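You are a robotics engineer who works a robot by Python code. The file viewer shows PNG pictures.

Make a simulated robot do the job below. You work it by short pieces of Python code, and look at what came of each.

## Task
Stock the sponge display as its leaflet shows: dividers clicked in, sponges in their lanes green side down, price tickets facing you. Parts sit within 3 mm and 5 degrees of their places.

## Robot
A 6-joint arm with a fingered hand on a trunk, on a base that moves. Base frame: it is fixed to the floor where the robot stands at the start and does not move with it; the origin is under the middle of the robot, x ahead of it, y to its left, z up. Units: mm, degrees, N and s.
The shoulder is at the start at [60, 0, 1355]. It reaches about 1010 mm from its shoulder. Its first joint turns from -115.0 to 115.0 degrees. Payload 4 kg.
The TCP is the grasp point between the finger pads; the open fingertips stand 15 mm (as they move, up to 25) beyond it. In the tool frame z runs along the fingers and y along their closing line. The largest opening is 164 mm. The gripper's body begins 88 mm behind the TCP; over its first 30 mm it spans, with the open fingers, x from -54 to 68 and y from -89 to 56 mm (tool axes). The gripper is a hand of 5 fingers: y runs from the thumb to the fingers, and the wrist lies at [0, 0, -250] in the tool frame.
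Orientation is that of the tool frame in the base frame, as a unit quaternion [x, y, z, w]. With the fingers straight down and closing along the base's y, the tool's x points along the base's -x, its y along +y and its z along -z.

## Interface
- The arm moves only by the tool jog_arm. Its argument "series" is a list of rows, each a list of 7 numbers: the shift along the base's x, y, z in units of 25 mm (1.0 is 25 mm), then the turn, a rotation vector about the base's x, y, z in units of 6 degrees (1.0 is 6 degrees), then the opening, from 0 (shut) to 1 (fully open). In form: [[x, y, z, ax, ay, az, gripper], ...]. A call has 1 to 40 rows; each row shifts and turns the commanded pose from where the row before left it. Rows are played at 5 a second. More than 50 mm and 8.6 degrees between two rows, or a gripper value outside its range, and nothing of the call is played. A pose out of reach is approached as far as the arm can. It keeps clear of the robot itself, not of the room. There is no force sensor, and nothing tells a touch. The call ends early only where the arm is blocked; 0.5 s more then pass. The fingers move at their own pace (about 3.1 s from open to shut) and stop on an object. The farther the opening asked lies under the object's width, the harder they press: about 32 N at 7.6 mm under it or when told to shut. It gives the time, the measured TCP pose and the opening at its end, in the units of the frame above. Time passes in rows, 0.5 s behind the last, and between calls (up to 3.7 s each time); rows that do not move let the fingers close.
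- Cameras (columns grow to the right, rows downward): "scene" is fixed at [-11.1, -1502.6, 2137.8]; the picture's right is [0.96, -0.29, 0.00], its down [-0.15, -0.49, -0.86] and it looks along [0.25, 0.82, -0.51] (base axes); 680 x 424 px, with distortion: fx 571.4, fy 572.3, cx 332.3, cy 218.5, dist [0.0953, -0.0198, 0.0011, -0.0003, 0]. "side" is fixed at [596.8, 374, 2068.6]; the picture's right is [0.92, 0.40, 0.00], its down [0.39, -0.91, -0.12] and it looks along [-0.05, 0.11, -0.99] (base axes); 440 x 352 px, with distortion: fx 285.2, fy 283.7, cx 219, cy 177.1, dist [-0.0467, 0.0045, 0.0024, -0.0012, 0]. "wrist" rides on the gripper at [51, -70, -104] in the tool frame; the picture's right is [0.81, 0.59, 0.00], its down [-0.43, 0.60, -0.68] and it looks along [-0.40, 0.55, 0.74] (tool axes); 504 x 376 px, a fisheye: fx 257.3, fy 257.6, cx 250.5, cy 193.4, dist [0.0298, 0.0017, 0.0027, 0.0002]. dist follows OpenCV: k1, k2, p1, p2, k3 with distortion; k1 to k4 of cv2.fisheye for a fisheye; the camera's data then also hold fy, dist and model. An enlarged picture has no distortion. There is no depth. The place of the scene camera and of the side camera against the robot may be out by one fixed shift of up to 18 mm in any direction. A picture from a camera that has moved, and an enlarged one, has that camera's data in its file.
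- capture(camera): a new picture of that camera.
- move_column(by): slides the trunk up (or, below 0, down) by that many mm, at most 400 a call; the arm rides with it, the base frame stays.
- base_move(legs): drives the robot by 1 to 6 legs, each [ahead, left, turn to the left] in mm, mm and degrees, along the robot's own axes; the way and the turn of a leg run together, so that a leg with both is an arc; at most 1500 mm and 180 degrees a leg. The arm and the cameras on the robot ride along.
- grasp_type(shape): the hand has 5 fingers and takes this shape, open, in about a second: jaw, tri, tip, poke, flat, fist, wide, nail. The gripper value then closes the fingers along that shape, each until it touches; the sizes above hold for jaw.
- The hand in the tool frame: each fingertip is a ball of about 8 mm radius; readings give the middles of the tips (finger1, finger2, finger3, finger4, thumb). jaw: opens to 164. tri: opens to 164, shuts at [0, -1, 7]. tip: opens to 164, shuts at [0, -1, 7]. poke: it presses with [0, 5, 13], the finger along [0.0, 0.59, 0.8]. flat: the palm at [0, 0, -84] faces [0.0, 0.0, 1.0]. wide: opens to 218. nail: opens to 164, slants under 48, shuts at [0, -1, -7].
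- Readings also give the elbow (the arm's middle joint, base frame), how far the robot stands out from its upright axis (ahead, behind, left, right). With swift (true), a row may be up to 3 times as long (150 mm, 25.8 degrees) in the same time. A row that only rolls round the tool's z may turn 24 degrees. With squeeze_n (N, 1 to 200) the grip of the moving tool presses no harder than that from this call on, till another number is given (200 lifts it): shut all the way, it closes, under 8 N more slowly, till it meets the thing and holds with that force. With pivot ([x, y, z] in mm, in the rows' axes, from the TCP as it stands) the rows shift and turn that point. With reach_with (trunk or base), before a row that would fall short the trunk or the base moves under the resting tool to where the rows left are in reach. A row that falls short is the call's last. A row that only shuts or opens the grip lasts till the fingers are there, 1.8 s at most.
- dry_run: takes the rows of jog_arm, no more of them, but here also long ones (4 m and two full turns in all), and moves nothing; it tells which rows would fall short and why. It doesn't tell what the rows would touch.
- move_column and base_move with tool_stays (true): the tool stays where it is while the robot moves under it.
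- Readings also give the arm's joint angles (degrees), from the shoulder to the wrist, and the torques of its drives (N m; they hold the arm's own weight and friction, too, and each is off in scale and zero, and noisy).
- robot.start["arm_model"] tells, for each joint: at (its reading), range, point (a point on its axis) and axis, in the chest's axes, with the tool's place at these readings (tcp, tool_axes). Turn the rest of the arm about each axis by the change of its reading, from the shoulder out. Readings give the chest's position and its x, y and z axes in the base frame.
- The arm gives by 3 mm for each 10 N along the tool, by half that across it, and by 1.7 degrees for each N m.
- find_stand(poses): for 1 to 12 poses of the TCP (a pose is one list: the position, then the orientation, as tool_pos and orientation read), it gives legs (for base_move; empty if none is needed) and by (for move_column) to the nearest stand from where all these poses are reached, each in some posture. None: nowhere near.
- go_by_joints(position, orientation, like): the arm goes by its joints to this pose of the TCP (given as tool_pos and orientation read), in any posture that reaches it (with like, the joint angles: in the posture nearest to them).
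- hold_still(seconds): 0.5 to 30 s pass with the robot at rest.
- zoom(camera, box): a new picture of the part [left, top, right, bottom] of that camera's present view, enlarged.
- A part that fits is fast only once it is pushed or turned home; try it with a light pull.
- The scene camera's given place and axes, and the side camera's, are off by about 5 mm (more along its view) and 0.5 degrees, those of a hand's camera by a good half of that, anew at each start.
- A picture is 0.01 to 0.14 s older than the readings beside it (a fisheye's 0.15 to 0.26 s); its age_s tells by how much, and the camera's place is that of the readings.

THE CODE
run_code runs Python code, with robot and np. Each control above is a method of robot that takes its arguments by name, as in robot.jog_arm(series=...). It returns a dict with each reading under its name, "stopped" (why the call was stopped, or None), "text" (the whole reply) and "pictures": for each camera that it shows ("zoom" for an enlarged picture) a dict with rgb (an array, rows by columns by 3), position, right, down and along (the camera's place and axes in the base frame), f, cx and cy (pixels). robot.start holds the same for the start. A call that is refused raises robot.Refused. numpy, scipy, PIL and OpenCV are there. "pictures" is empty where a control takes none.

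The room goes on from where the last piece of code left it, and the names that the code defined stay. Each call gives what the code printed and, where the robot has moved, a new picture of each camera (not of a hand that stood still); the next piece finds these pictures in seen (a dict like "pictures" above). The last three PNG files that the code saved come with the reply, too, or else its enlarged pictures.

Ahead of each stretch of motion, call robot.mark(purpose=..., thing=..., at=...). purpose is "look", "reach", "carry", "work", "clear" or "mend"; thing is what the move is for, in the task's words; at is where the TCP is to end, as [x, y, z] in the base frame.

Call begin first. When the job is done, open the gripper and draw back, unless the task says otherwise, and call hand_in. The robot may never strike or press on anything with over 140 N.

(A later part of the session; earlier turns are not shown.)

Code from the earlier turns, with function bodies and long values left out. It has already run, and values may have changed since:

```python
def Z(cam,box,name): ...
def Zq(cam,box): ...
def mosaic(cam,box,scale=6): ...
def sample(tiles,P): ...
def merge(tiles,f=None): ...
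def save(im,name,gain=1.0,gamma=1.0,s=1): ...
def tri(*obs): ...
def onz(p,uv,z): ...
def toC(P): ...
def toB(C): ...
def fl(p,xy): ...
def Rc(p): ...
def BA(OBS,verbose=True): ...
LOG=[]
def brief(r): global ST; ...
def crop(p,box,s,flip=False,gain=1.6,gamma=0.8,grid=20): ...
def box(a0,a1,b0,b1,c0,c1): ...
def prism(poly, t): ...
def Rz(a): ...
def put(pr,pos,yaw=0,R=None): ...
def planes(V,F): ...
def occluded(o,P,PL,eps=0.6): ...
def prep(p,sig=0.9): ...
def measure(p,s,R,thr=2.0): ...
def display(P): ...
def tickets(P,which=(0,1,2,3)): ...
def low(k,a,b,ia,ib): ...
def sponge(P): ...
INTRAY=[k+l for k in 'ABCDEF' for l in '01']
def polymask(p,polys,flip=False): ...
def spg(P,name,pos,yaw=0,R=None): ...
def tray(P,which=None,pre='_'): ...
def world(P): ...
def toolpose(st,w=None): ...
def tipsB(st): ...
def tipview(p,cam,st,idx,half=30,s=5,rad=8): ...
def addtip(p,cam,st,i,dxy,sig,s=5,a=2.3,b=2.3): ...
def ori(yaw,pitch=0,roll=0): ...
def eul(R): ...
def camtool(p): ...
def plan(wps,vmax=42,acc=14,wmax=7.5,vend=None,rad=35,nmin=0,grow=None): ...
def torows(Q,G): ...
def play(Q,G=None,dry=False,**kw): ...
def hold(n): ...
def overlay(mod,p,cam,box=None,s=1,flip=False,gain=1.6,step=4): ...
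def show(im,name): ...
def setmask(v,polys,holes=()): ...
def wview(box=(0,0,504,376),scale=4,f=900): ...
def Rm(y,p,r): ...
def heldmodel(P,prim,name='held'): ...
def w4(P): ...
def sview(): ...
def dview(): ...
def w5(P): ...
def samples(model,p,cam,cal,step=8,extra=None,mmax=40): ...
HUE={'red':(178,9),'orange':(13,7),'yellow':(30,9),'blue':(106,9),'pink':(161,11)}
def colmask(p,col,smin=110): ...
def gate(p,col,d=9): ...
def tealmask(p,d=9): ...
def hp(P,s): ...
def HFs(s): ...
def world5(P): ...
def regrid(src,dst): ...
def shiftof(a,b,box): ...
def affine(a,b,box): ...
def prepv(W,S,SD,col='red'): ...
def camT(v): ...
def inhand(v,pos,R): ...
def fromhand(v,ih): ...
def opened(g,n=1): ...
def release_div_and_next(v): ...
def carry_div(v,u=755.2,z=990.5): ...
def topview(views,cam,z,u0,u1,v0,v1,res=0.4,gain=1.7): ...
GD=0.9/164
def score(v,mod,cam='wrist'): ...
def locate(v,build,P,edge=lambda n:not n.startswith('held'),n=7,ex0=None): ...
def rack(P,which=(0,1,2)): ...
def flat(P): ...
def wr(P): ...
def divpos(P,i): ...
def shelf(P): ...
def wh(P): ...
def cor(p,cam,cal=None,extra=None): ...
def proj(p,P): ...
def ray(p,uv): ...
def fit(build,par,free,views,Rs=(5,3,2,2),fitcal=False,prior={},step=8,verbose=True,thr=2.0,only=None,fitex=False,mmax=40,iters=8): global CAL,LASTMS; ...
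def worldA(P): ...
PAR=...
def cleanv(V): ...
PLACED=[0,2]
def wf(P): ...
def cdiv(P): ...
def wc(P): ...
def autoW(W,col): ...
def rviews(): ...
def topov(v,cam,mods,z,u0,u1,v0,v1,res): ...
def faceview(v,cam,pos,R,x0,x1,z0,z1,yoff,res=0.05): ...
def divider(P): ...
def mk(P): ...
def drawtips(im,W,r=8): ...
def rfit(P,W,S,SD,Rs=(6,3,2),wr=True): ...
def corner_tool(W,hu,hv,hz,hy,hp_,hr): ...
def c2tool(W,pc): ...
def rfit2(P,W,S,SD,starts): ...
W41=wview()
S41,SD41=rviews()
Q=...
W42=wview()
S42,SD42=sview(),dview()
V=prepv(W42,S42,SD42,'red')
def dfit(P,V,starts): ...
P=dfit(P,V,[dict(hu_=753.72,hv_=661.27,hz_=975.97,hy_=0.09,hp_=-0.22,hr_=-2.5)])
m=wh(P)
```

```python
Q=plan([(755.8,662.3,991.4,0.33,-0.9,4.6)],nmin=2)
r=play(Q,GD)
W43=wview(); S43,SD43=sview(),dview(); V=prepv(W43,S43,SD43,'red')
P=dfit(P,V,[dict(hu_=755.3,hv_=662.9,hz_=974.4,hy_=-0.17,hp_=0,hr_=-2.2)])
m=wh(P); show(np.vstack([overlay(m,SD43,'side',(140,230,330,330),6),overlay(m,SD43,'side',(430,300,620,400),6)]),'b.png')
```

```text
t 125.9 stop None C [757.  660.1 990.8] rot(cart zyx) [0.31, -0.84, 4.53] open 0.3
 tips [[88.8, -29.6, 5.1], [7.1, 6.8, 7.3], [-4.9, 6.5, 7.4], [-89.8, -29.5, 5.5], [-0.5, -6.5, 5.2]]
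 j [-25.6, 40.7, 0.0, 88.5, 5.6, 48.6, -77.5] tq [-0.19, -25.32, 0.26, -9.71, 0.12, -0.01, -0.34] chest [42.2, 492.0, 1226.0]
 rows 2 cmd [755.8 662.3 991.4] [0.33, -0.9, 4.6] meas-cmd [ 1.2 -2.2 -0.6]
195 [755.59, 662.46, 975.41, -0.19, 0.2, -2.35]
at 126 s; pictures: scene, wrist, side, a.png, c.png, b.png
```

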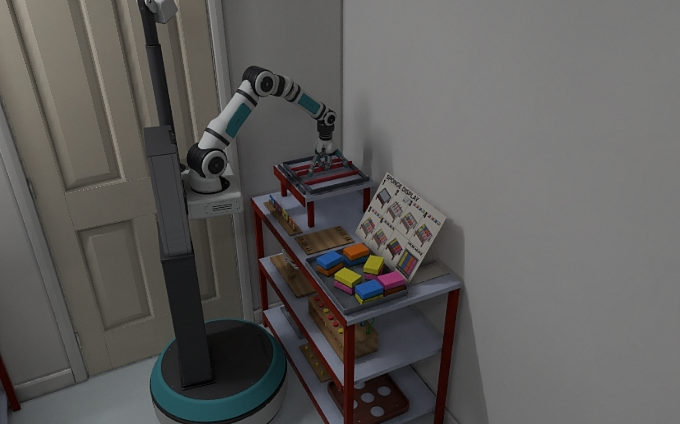

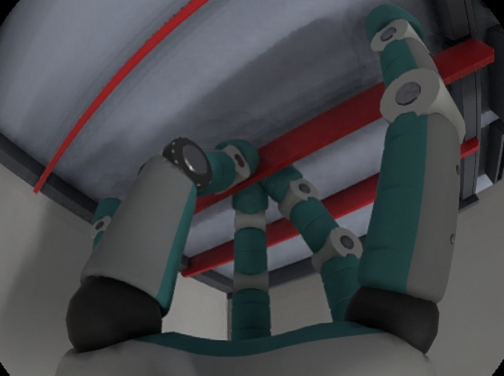

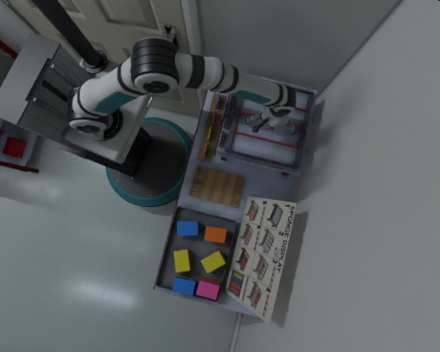

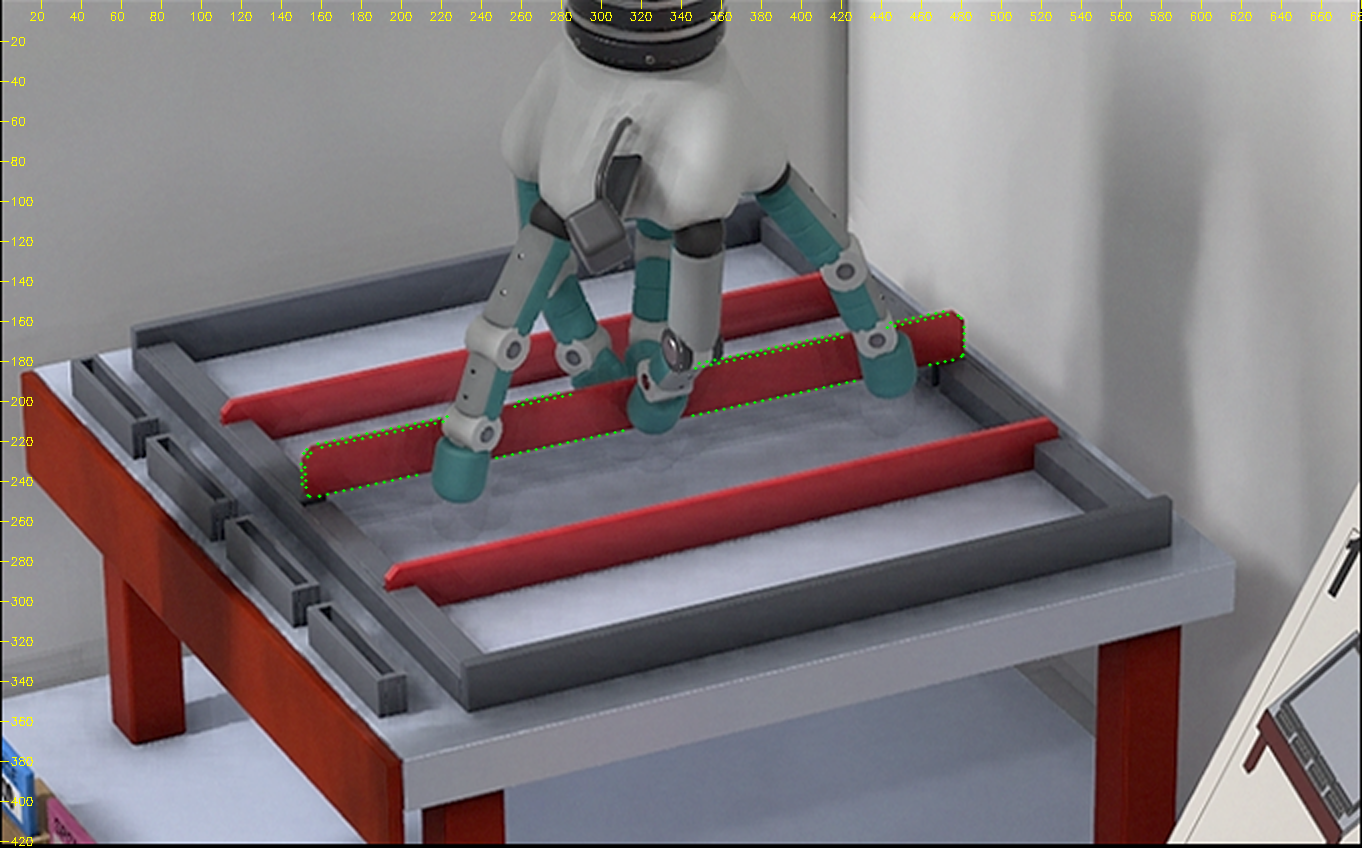

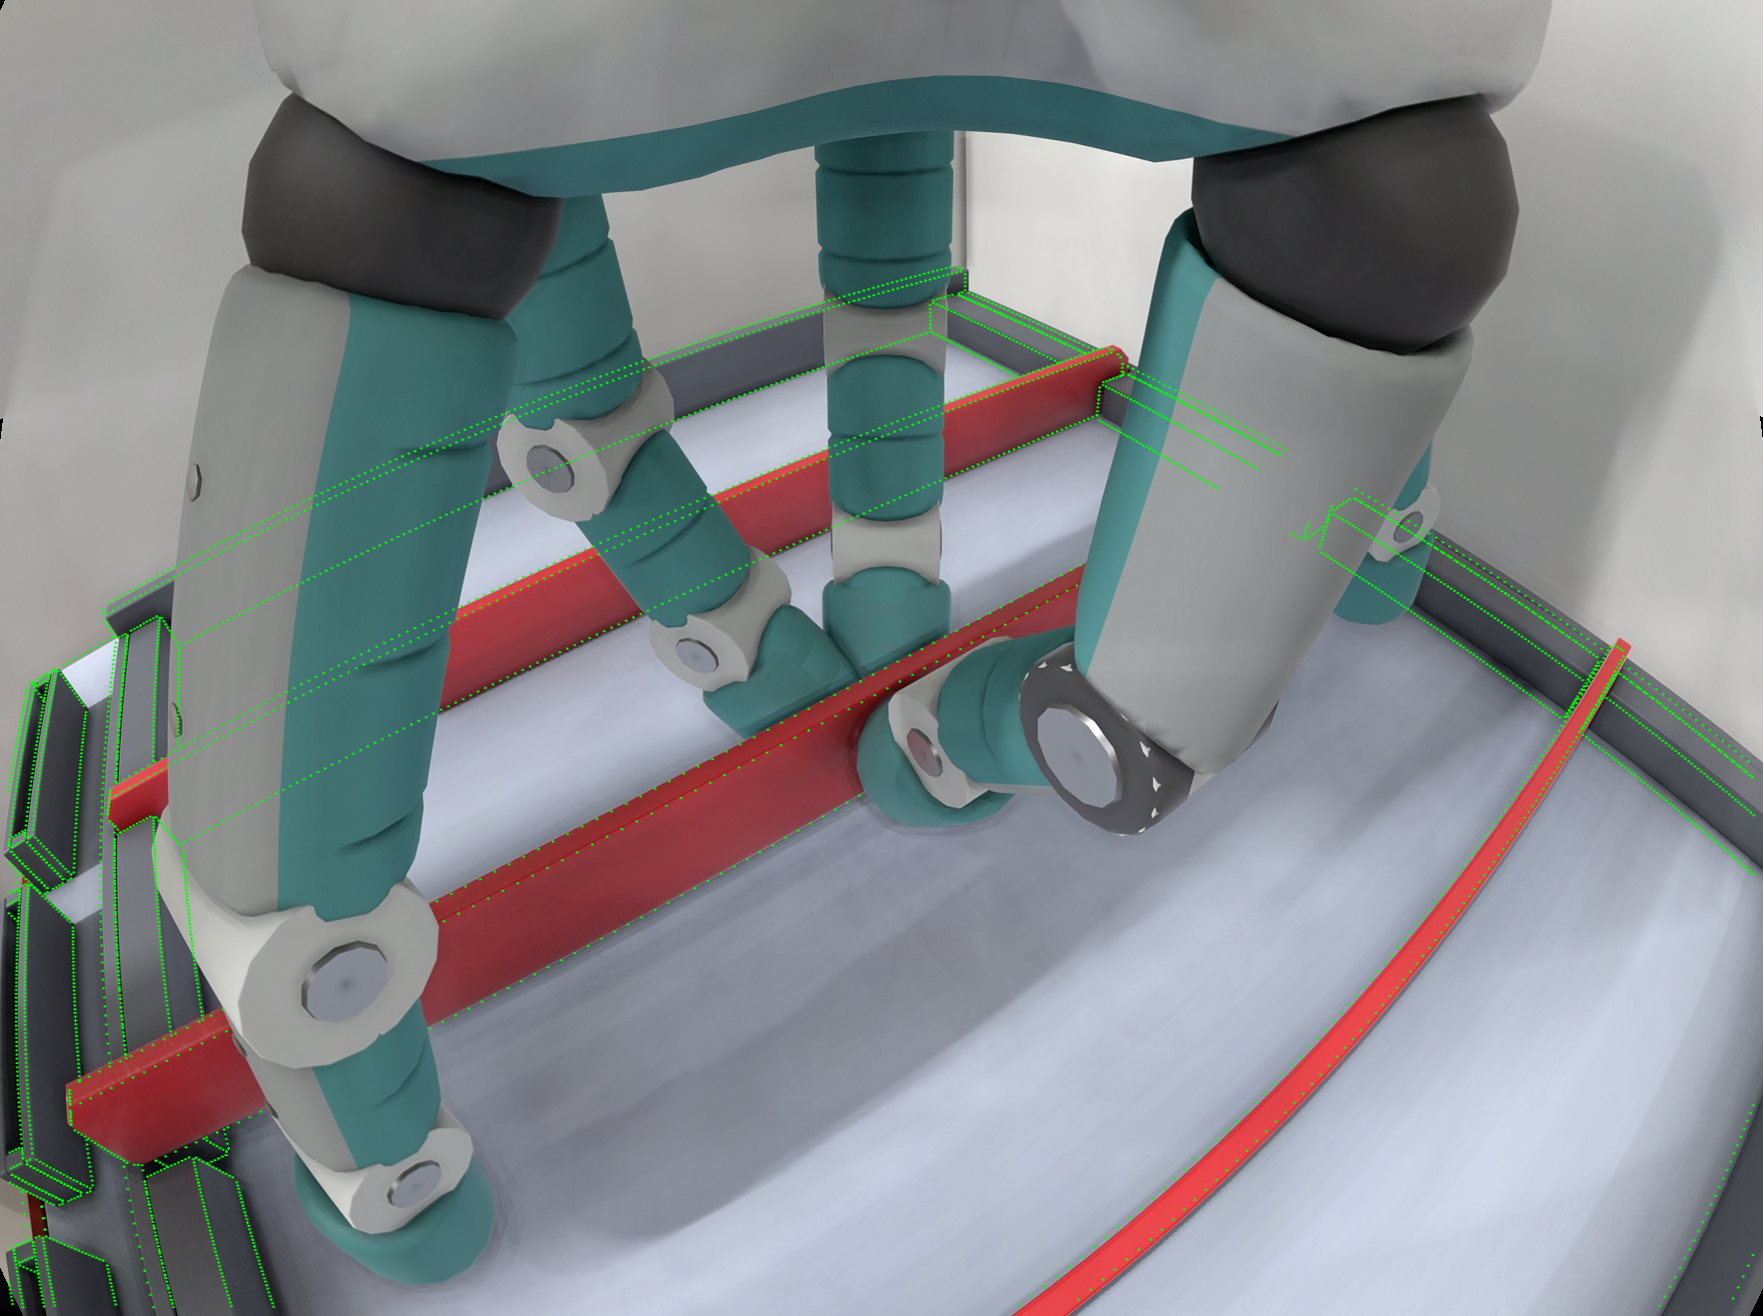

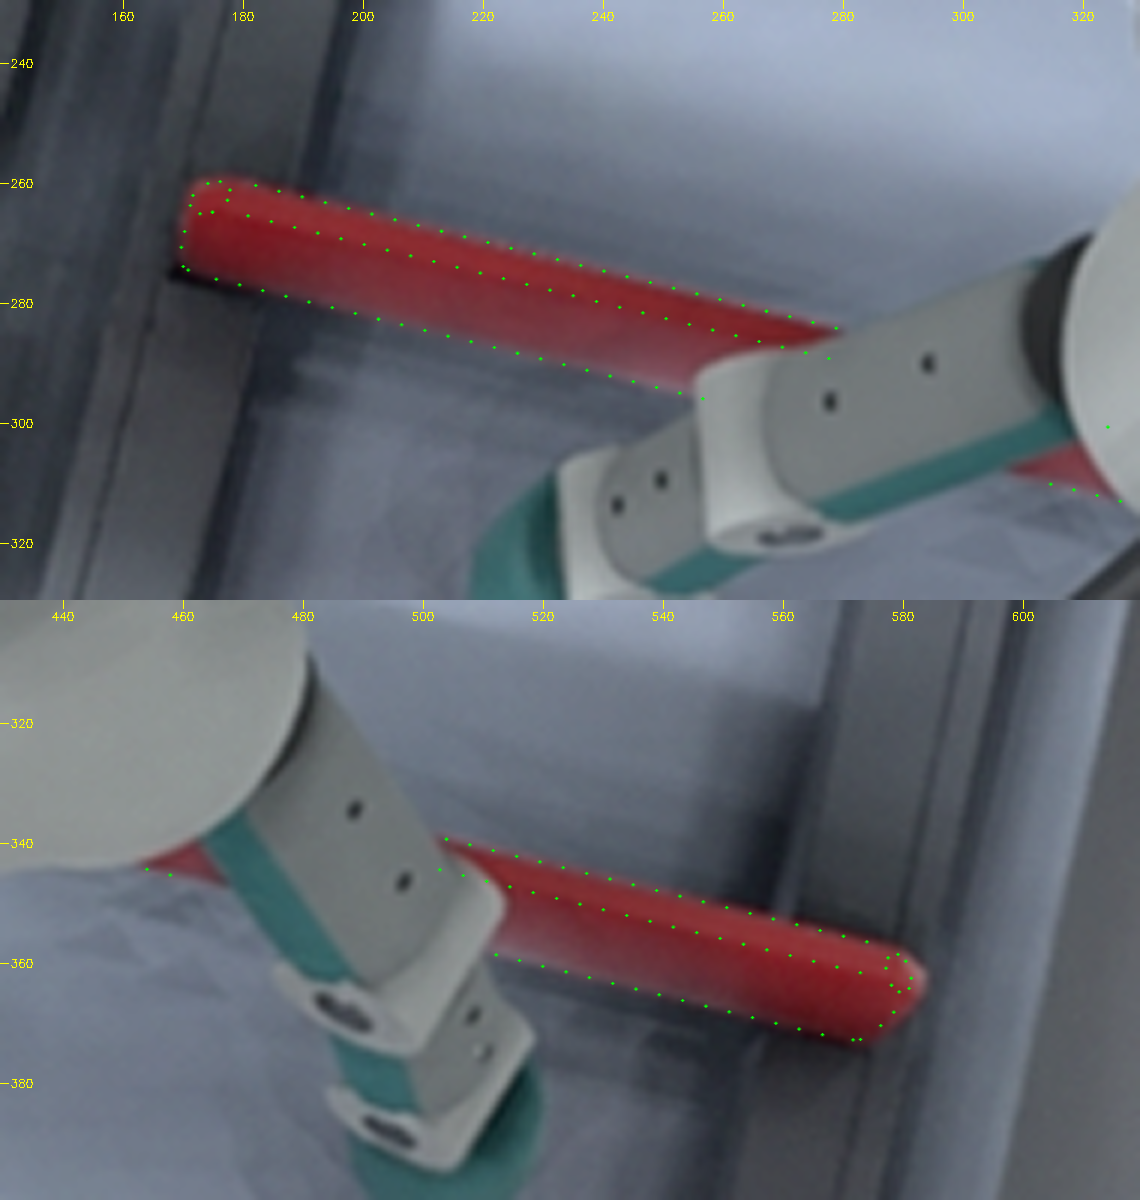

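```python
robot.mark(purpose='work',thing='middle divider',at=toB([755.3,662.9,975]).tolist())
Q=np.array([(755.3,662.9,z,0.33,-1.0,4.6) for z in (990.6,988.3,985,981,977.5,975.2)])
r=play(Q,GD)
W44=wview(); S44,SD44=sview(),dview(); V=prepv(W44,S44,SD44,'red')
P=dfit(P,V,[dict(hu_=755.5,hv_=663.1,hz_=963,hy_=-0.17,hp_=0,hr_=-1),dict(hu_=755.5,hv_=663.1,hz_=966,hy_=-0.17,hp_=0,hr_=-1)])
```

```text
t 127.4 stop None C [755.6 661.1 977.8] rot(cart zyx) [0.42, -0.96, 4.52] open 0.4
 tips [[88.8, -29.6, 5.1], [5.6, 6.8, 6.9], [-5.4, 6.6, 6.5], [-89.8, -29.5, 5.5], [0.1, -7.8, 5.4]]
 j [-25.7, 42.0, 0.0, 88.6, 5.7, 47.2, -77.6] tq [-0.8, -22.11, 0.12, -8.72, 0.36, -0.57, -0.33] chest [40.8, 492.6, 1225.7]
 rows 6 cmd [755.3 662.9 975.2] [0.33, -1.0, 4.6] meas-cmd [ 0.3 -1.8  2.6]
185 [754.94, 662.69, 962.43, -0.19, -0.08, -1.79]
185 [754.93, 662.7, 962.43, -0.19, -0.07, -1.77]
at 127 s; pictures: scene, wrist, side, a.png, b.png, c.png
```

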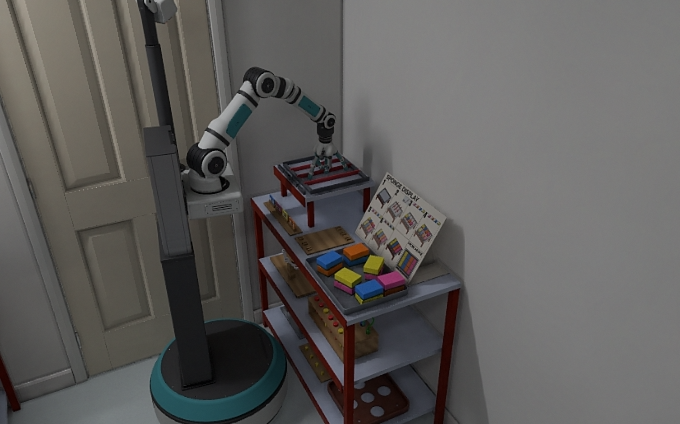

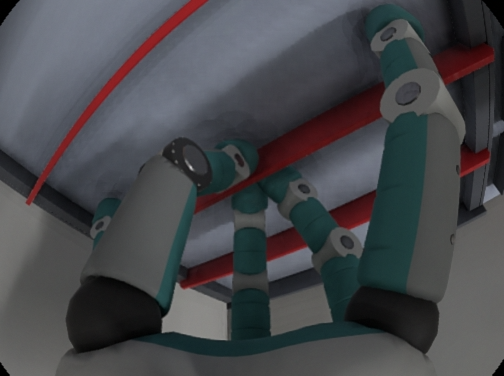

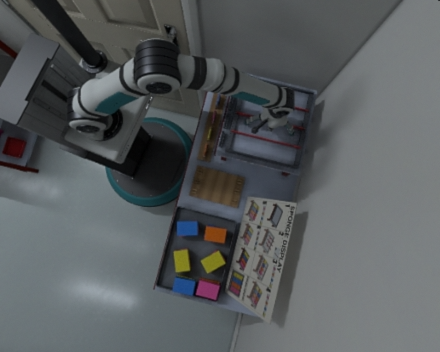

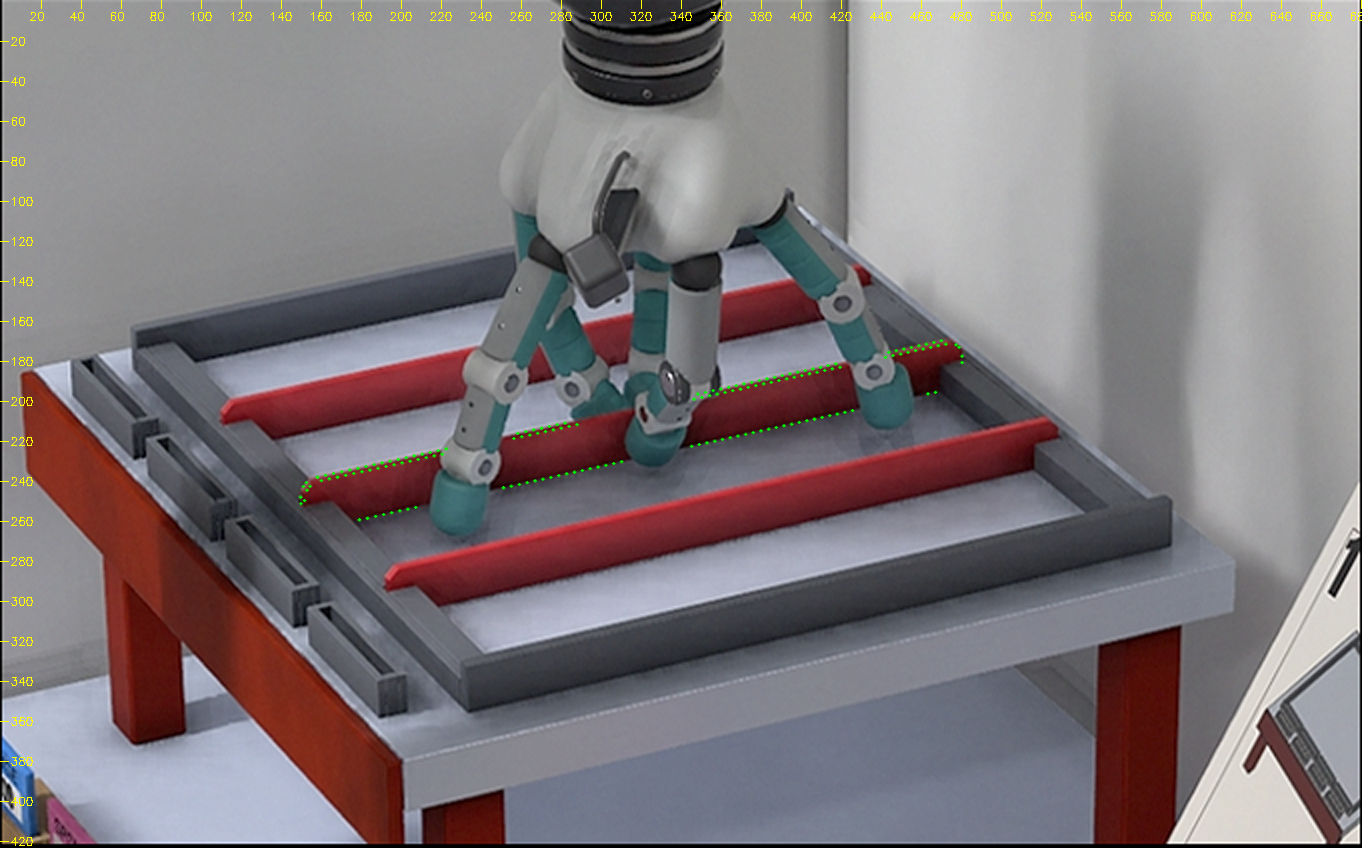

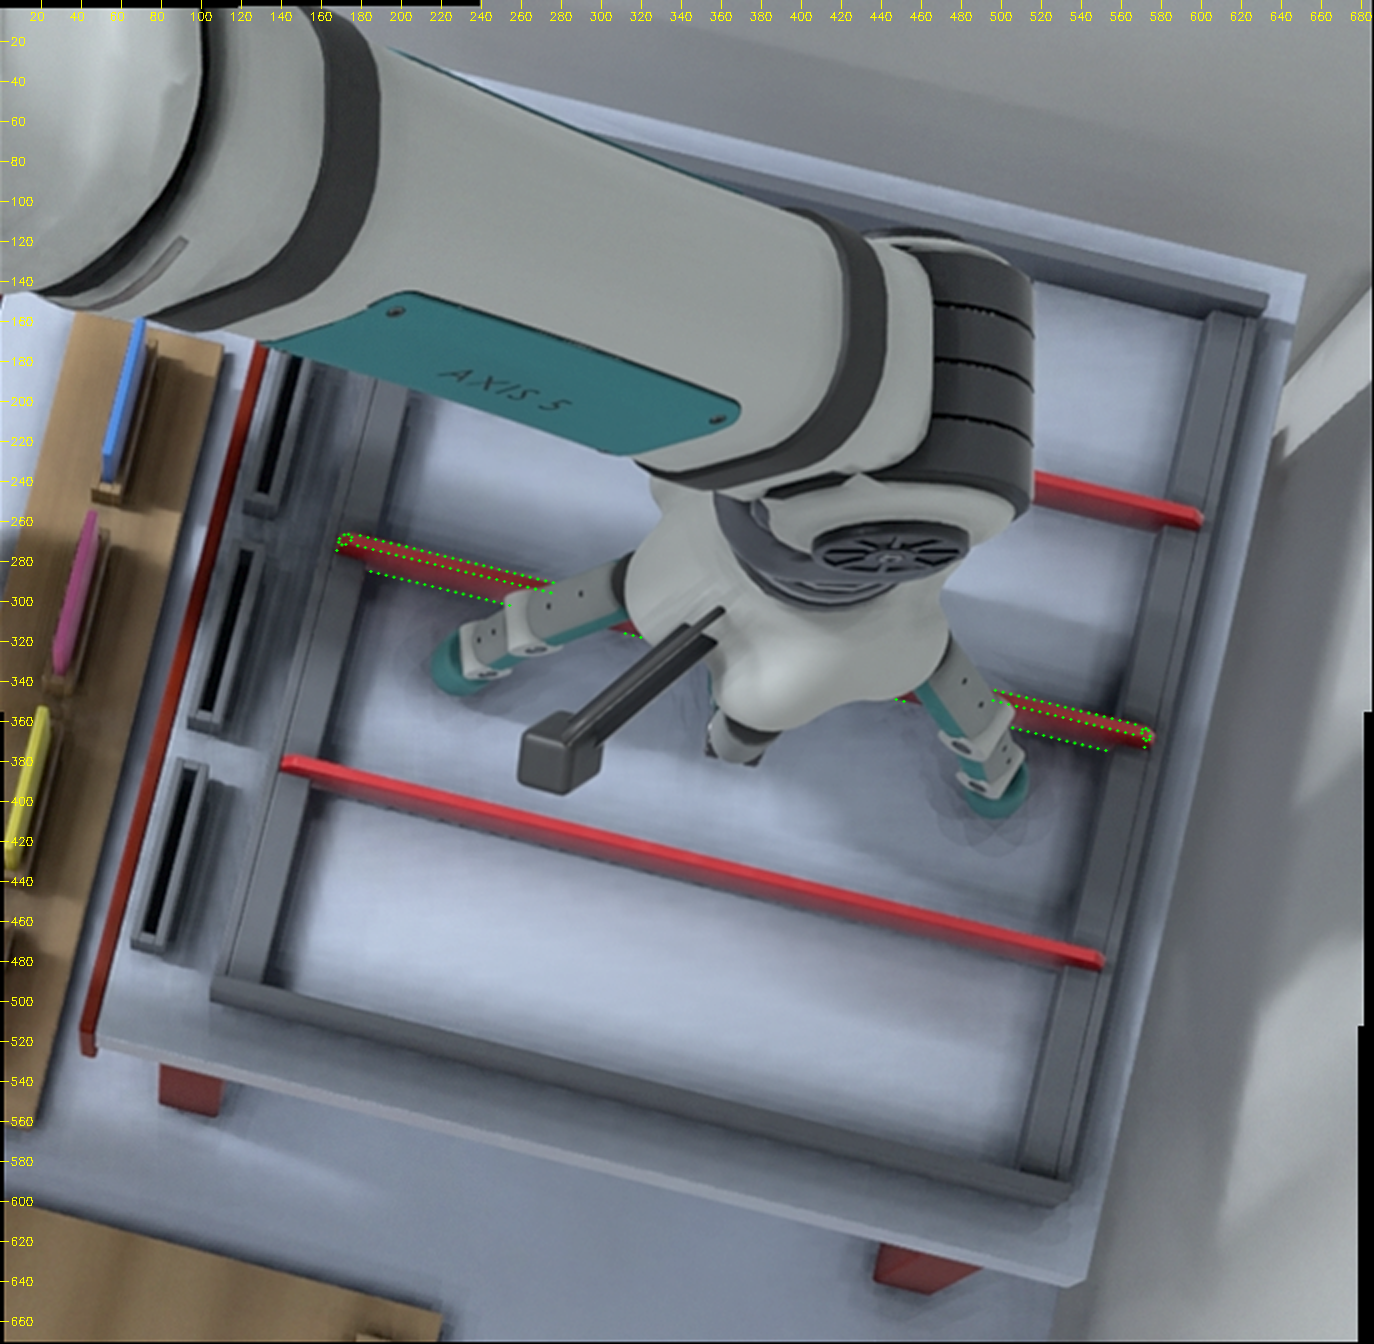

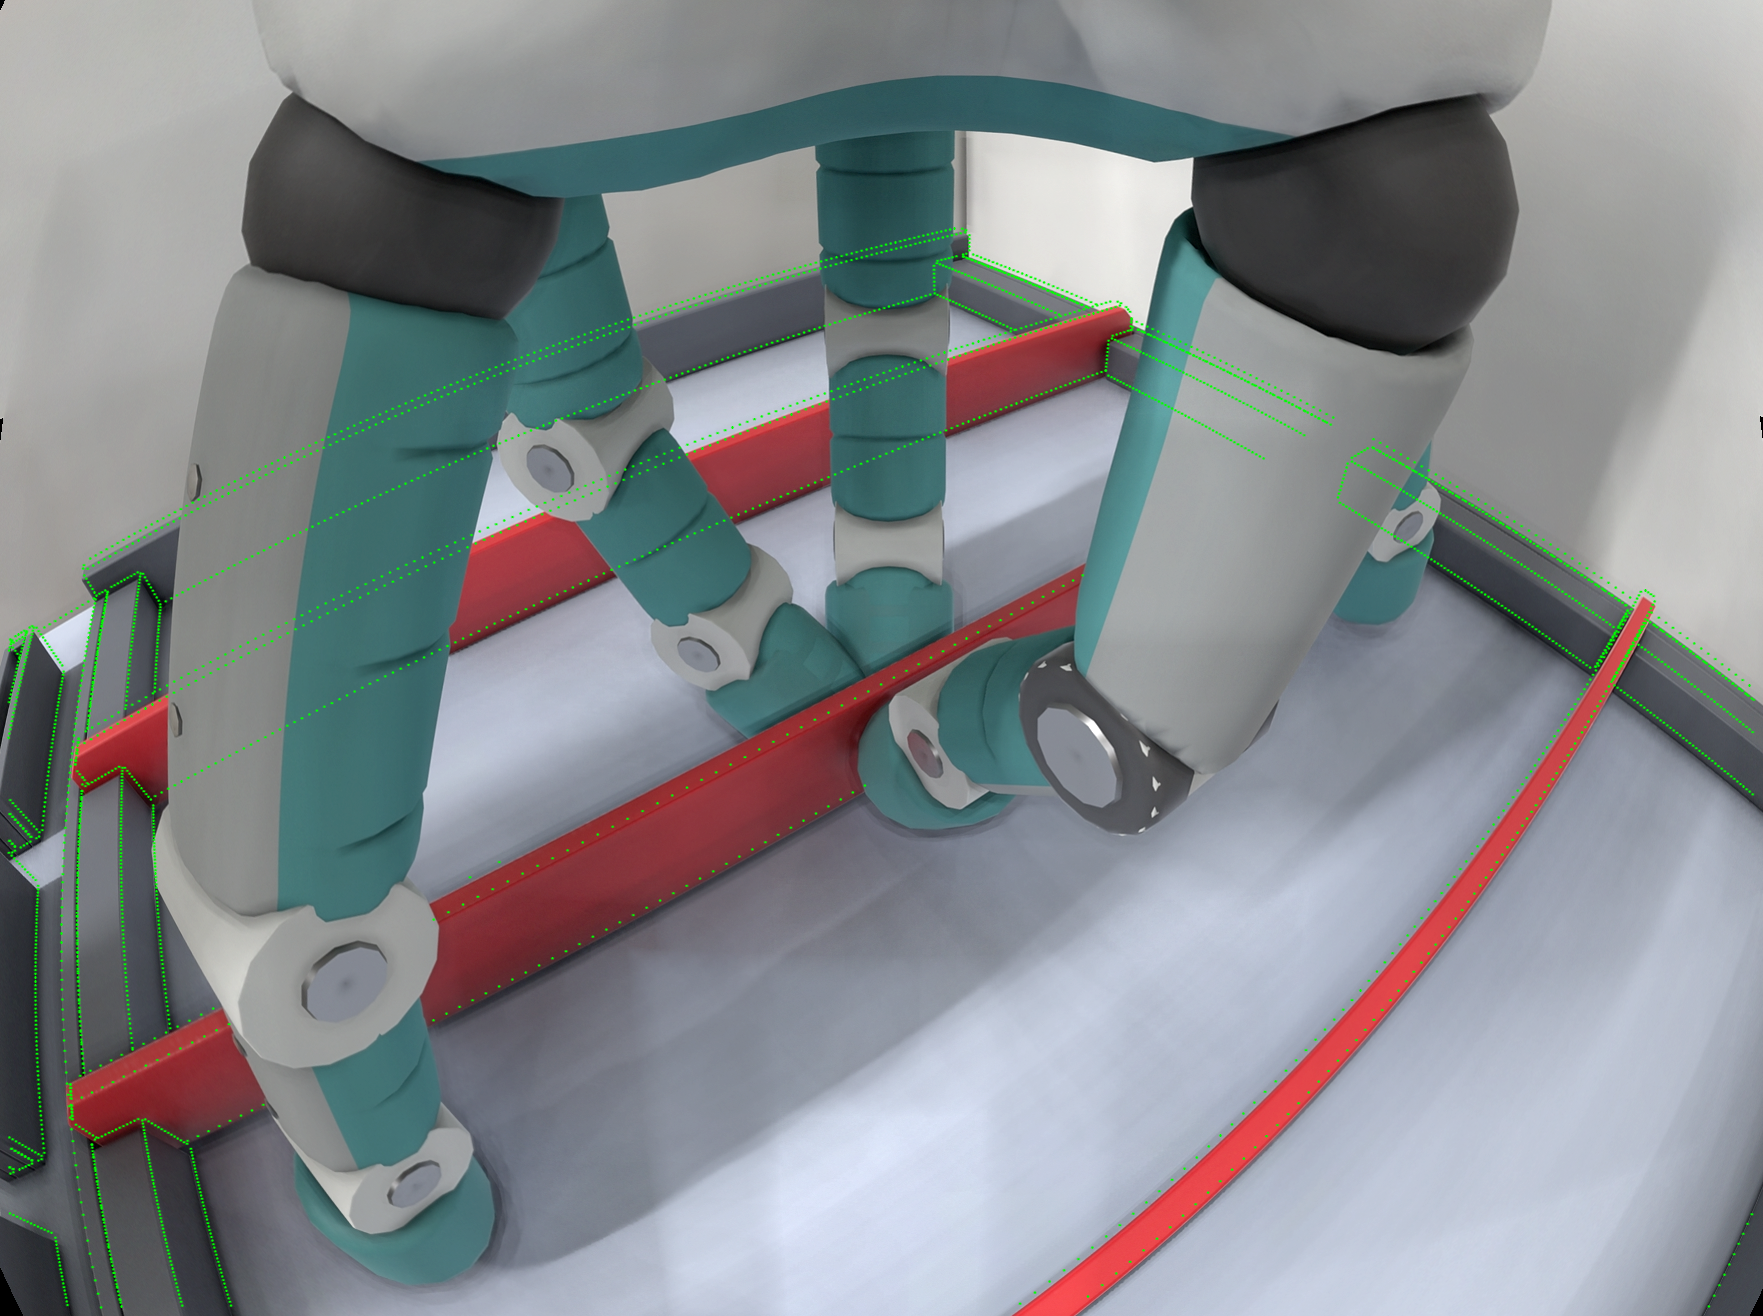

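```python
Q=np.array([(755.3,662.9,z,0.33,-1.0,4.6) for z in (973.2,971.7,971.7,975,978.5,980.6)])
r=play(Q,GD)
W45=wview(); S45,SD45=sview(),dview(); V=prepv(W45,S45,SD45,'red')
P=dfit(P,V,[dict(hz_=962.3),dict(hz_=965)])
print([ (l['clock'],l['joint torques']) for l in LOG[-4:]])
```

```text
t 129.0 stop None C [754.4 660.2 978.2] rot(cart zyx) [0.42, -0.84, 4.41] open 0.7
 tips [[88.8, -29.6, 5.1], [5.6, 6.8, 6.9], [-5.7, 5.9, 7.2], [-89.8, -29.5, 5.5], [0.1, -7.8, 5.4]]
 j [-25.7, 41.7, 0.0, 88.9, 5.7, 47.3, -77.6] tq [-1.08, -28.79, 0.15, -11.0, 0.54, -0.13, -0.3] chest [41.9, 492.3, 1225.0]
 rows 6 cmd [755.3 662.9 980.6] [0.33, -1.0, 4.6] meas-cmd [-0.9 -2.7 -2.4]
186 [754.93, 662.61, 962.39, -0.21, -0.25, -0.85]
186 [754.93, 662.64, 962.36, -0.21, -0.26, -0.83]
[(125.0, [0.13, -25.96, 0.02, -9.8, 0.14, -0.07, -0.33]), (125.9, [-0.19, -25.32, 0.26, -9.71, 0.12, -0.01, -0.34]), (127.4, [-0.8, -22.11, 0.12, -8.72, 0.36, -0.57, -0.33]), (129.0, [-1.08, -28.79, 0.15, -11.0, 0.54, -0.13, -0.3])]
at 129 s; pictures: scene, wrist, side, a.png, b.png, c.png
```

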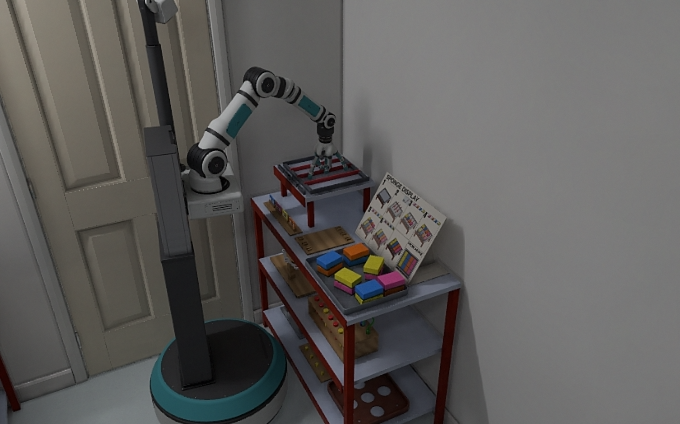

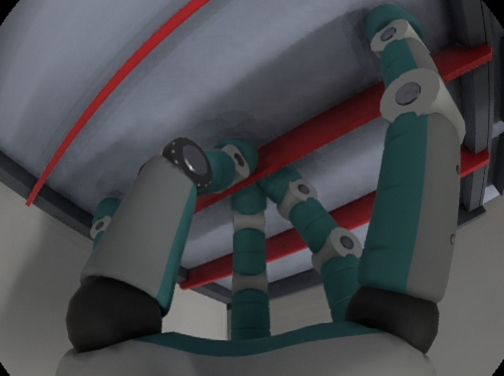

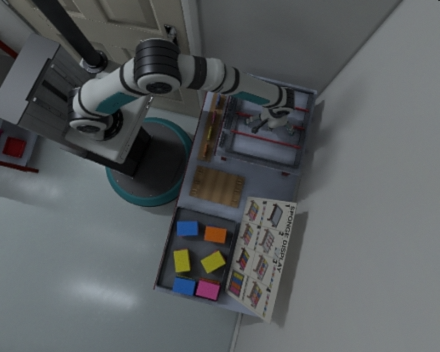

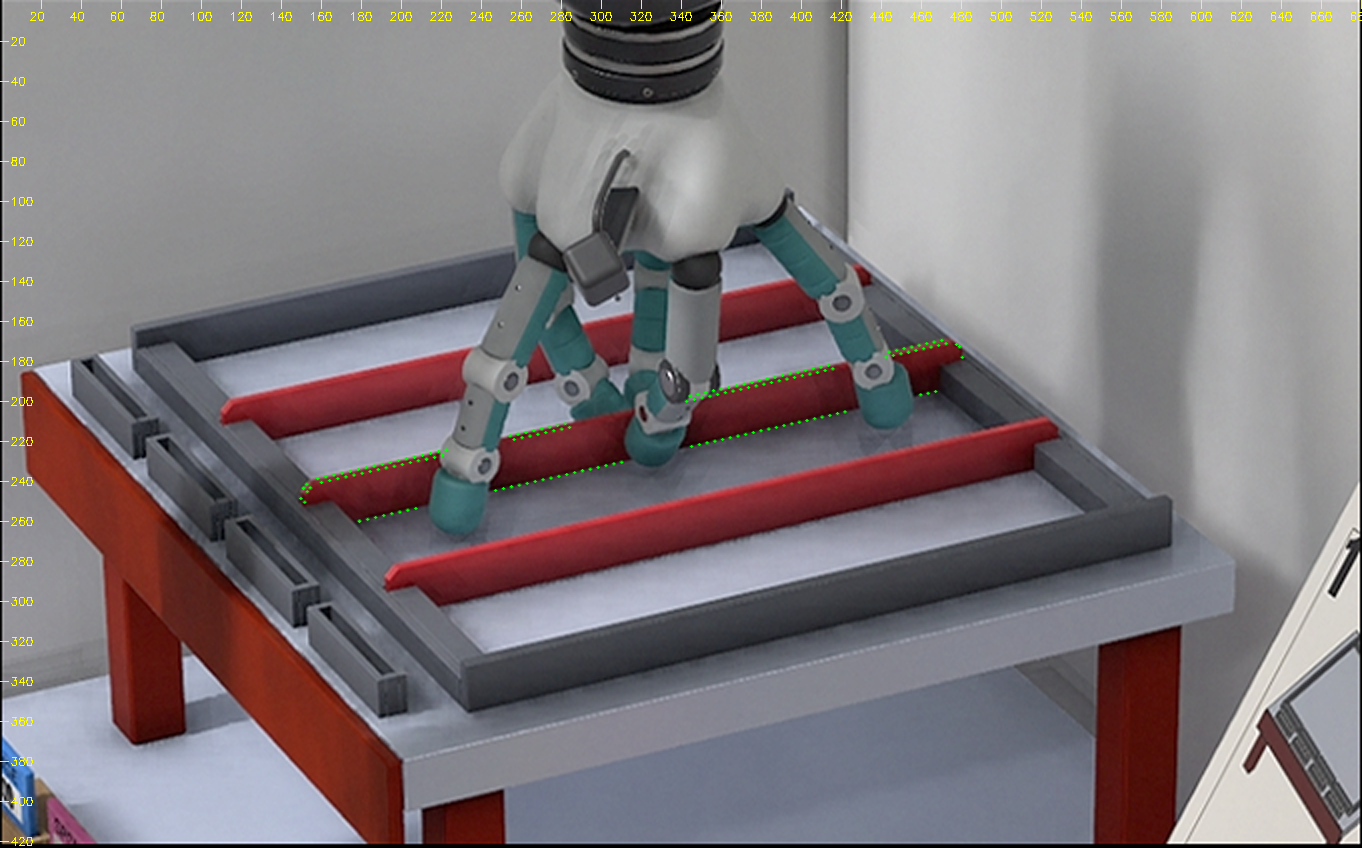

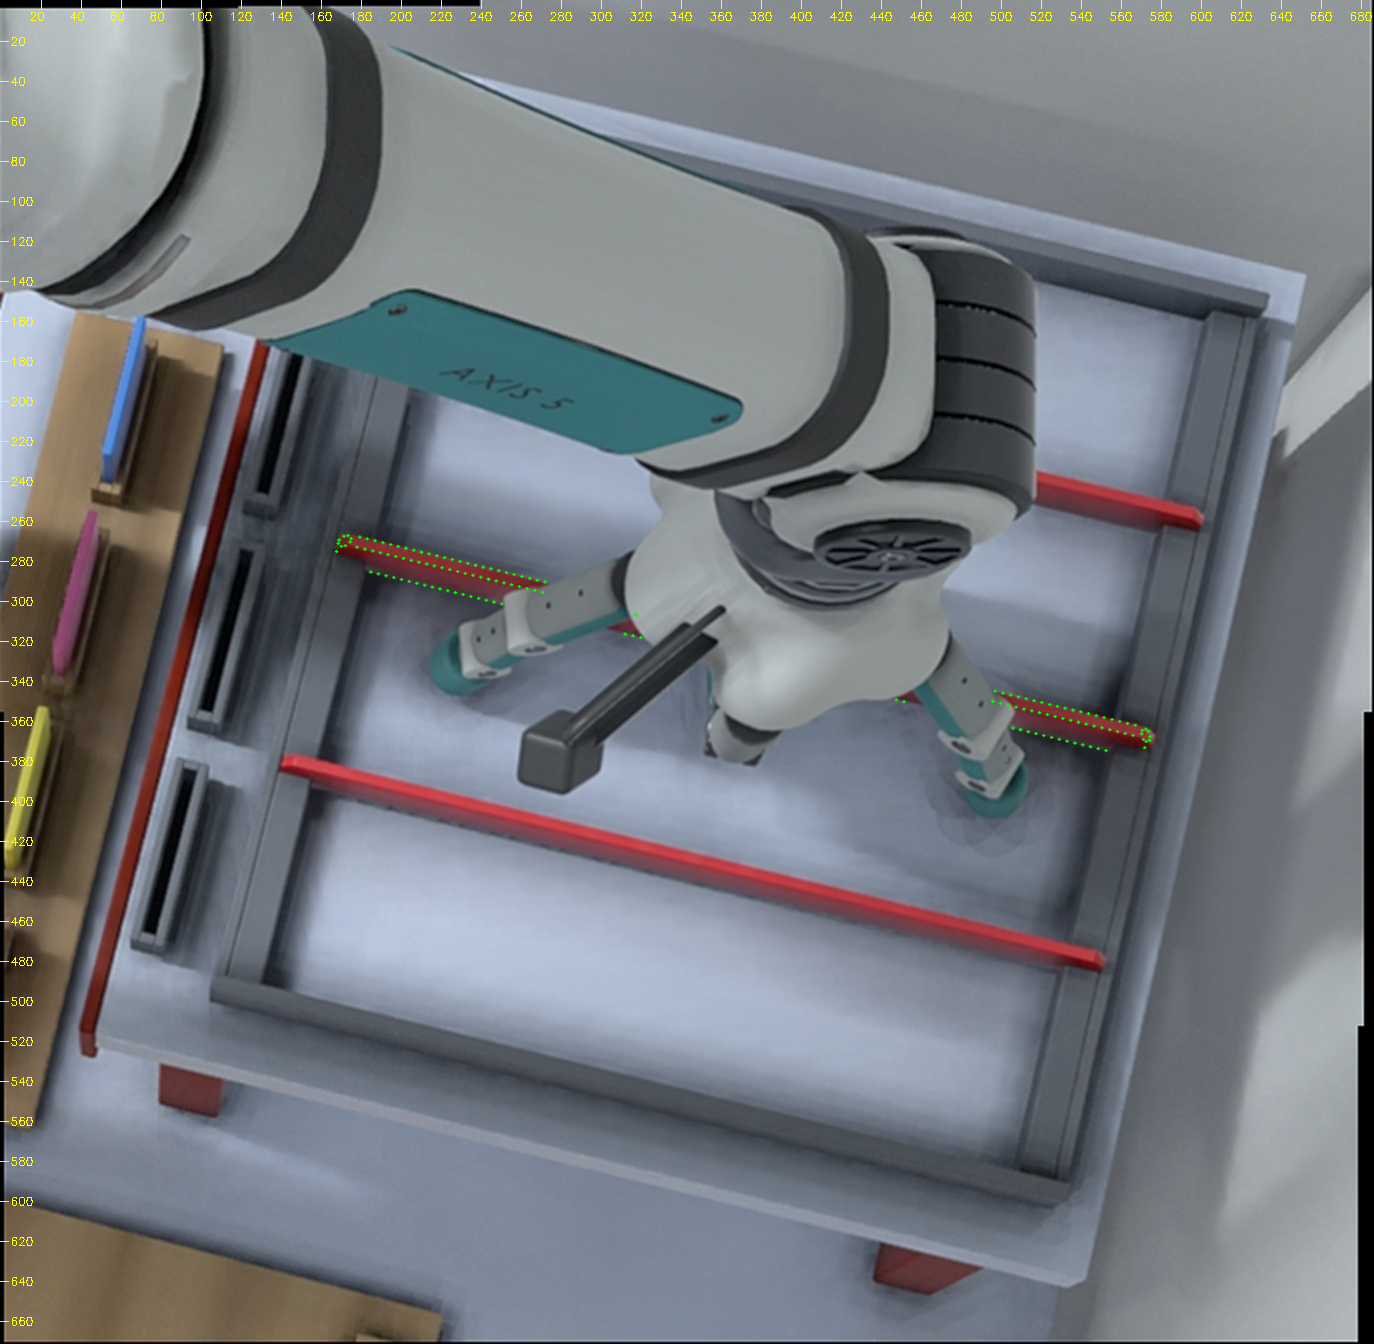

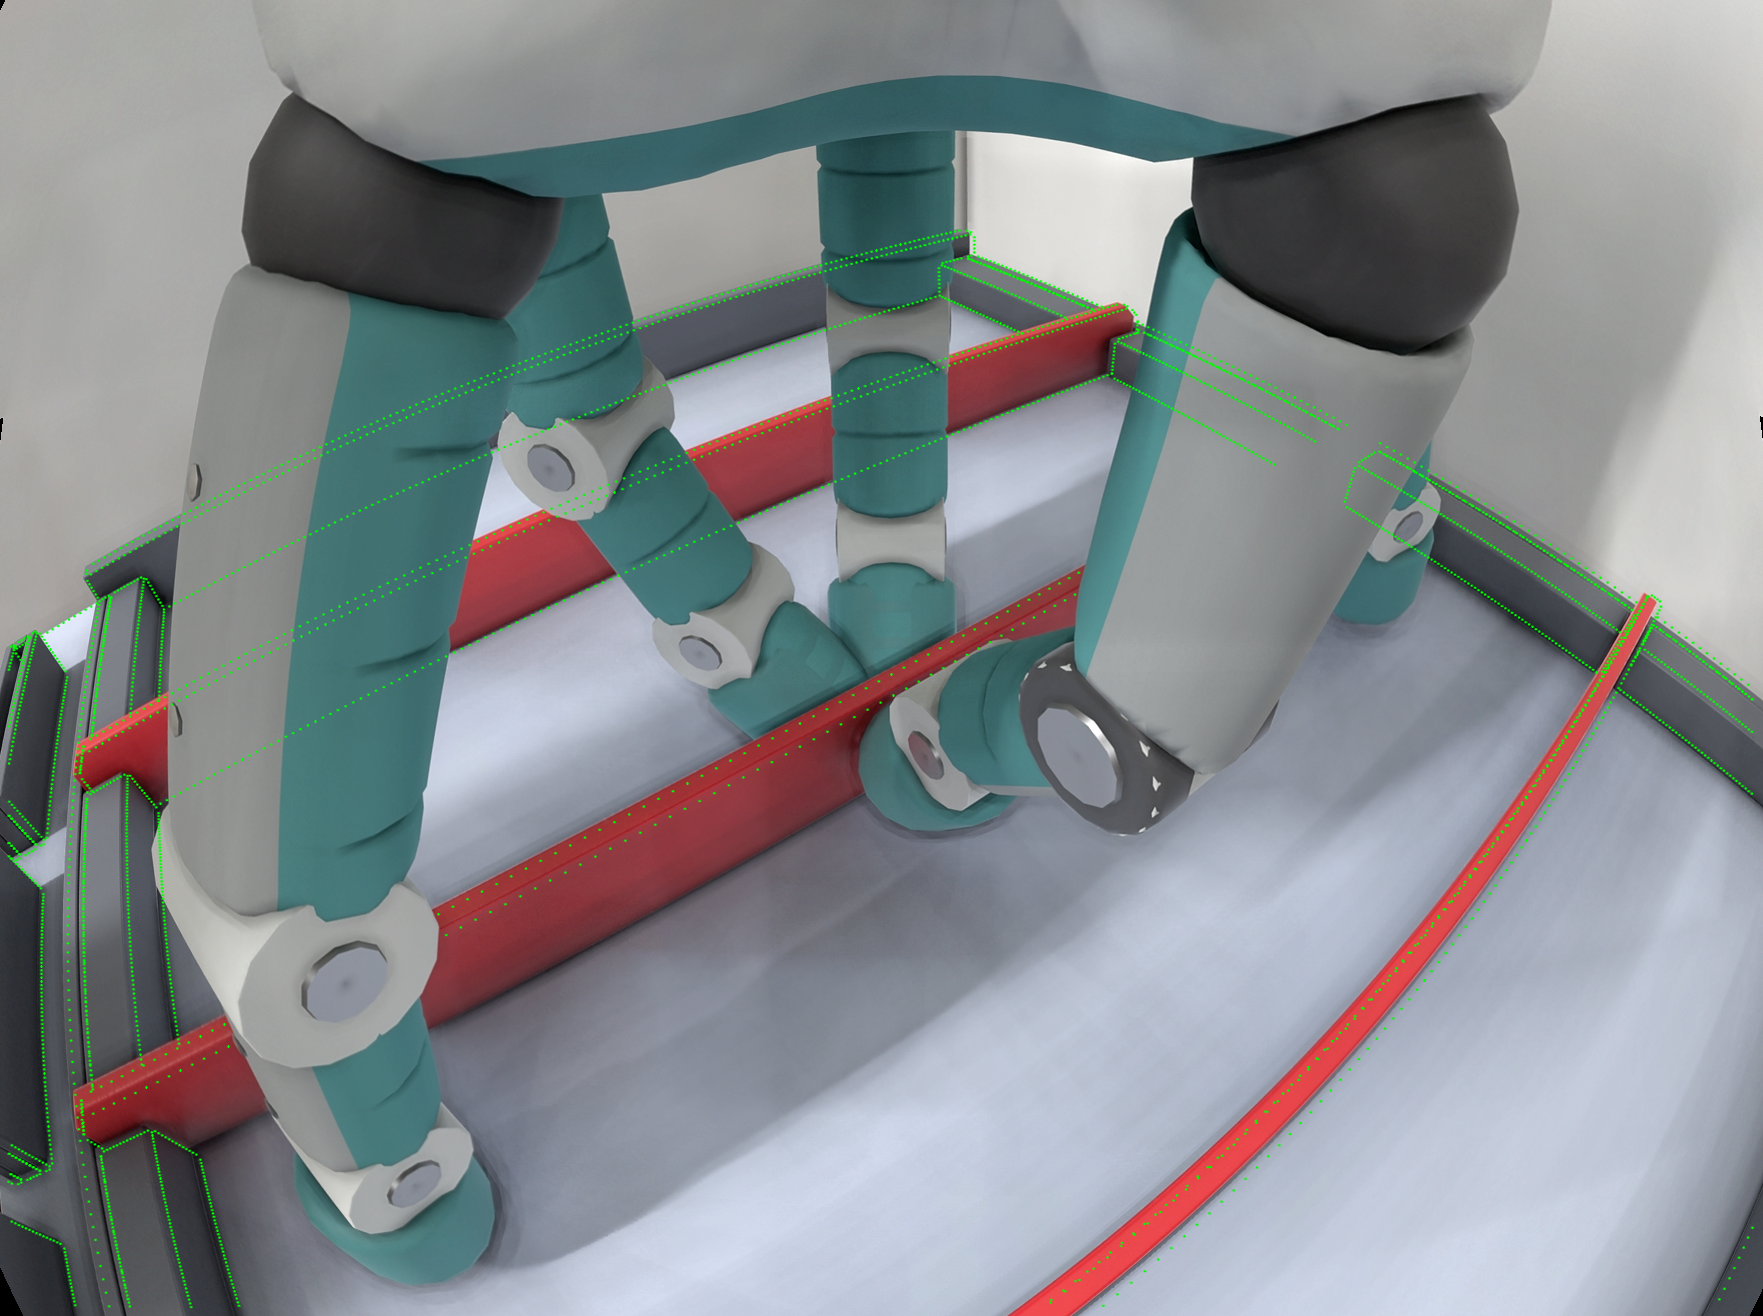

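```python
PLACED[:]=[0,1,2]
print(INTRAY,HUE)
def tviews(): return merge(mosaic('scene',[298,232,418,312])),merge(mosaic('side',[150,205,245,312]))
ST0,SDT0=tviews()
m=tray(PAR)
show(overlay(m,ST0,'scene',None,2),'a.png');show(overlay(m,SDT0,'side',None,2),'b.png')
L=merge(mosaic('scene',[350,165,450,290])); show(crop(L,(0,0,L['rgb'].shape[1],L['rgb'].shape[0]),2,grid=0),'c.png')
```

```text
['A0', 'A1', 'B0', 'B1', 'C0', 'C1', 'D0', 'D1', 'E0', 'E1', 'F0', 'F1'] {'red': (178, 9), 'orange': (13, 7), 'yellow': (30, 9), 'blue': (106, 9), 'pink': (161, 11)}
at 129 s; pictures: a.png, b.png, c.png
```

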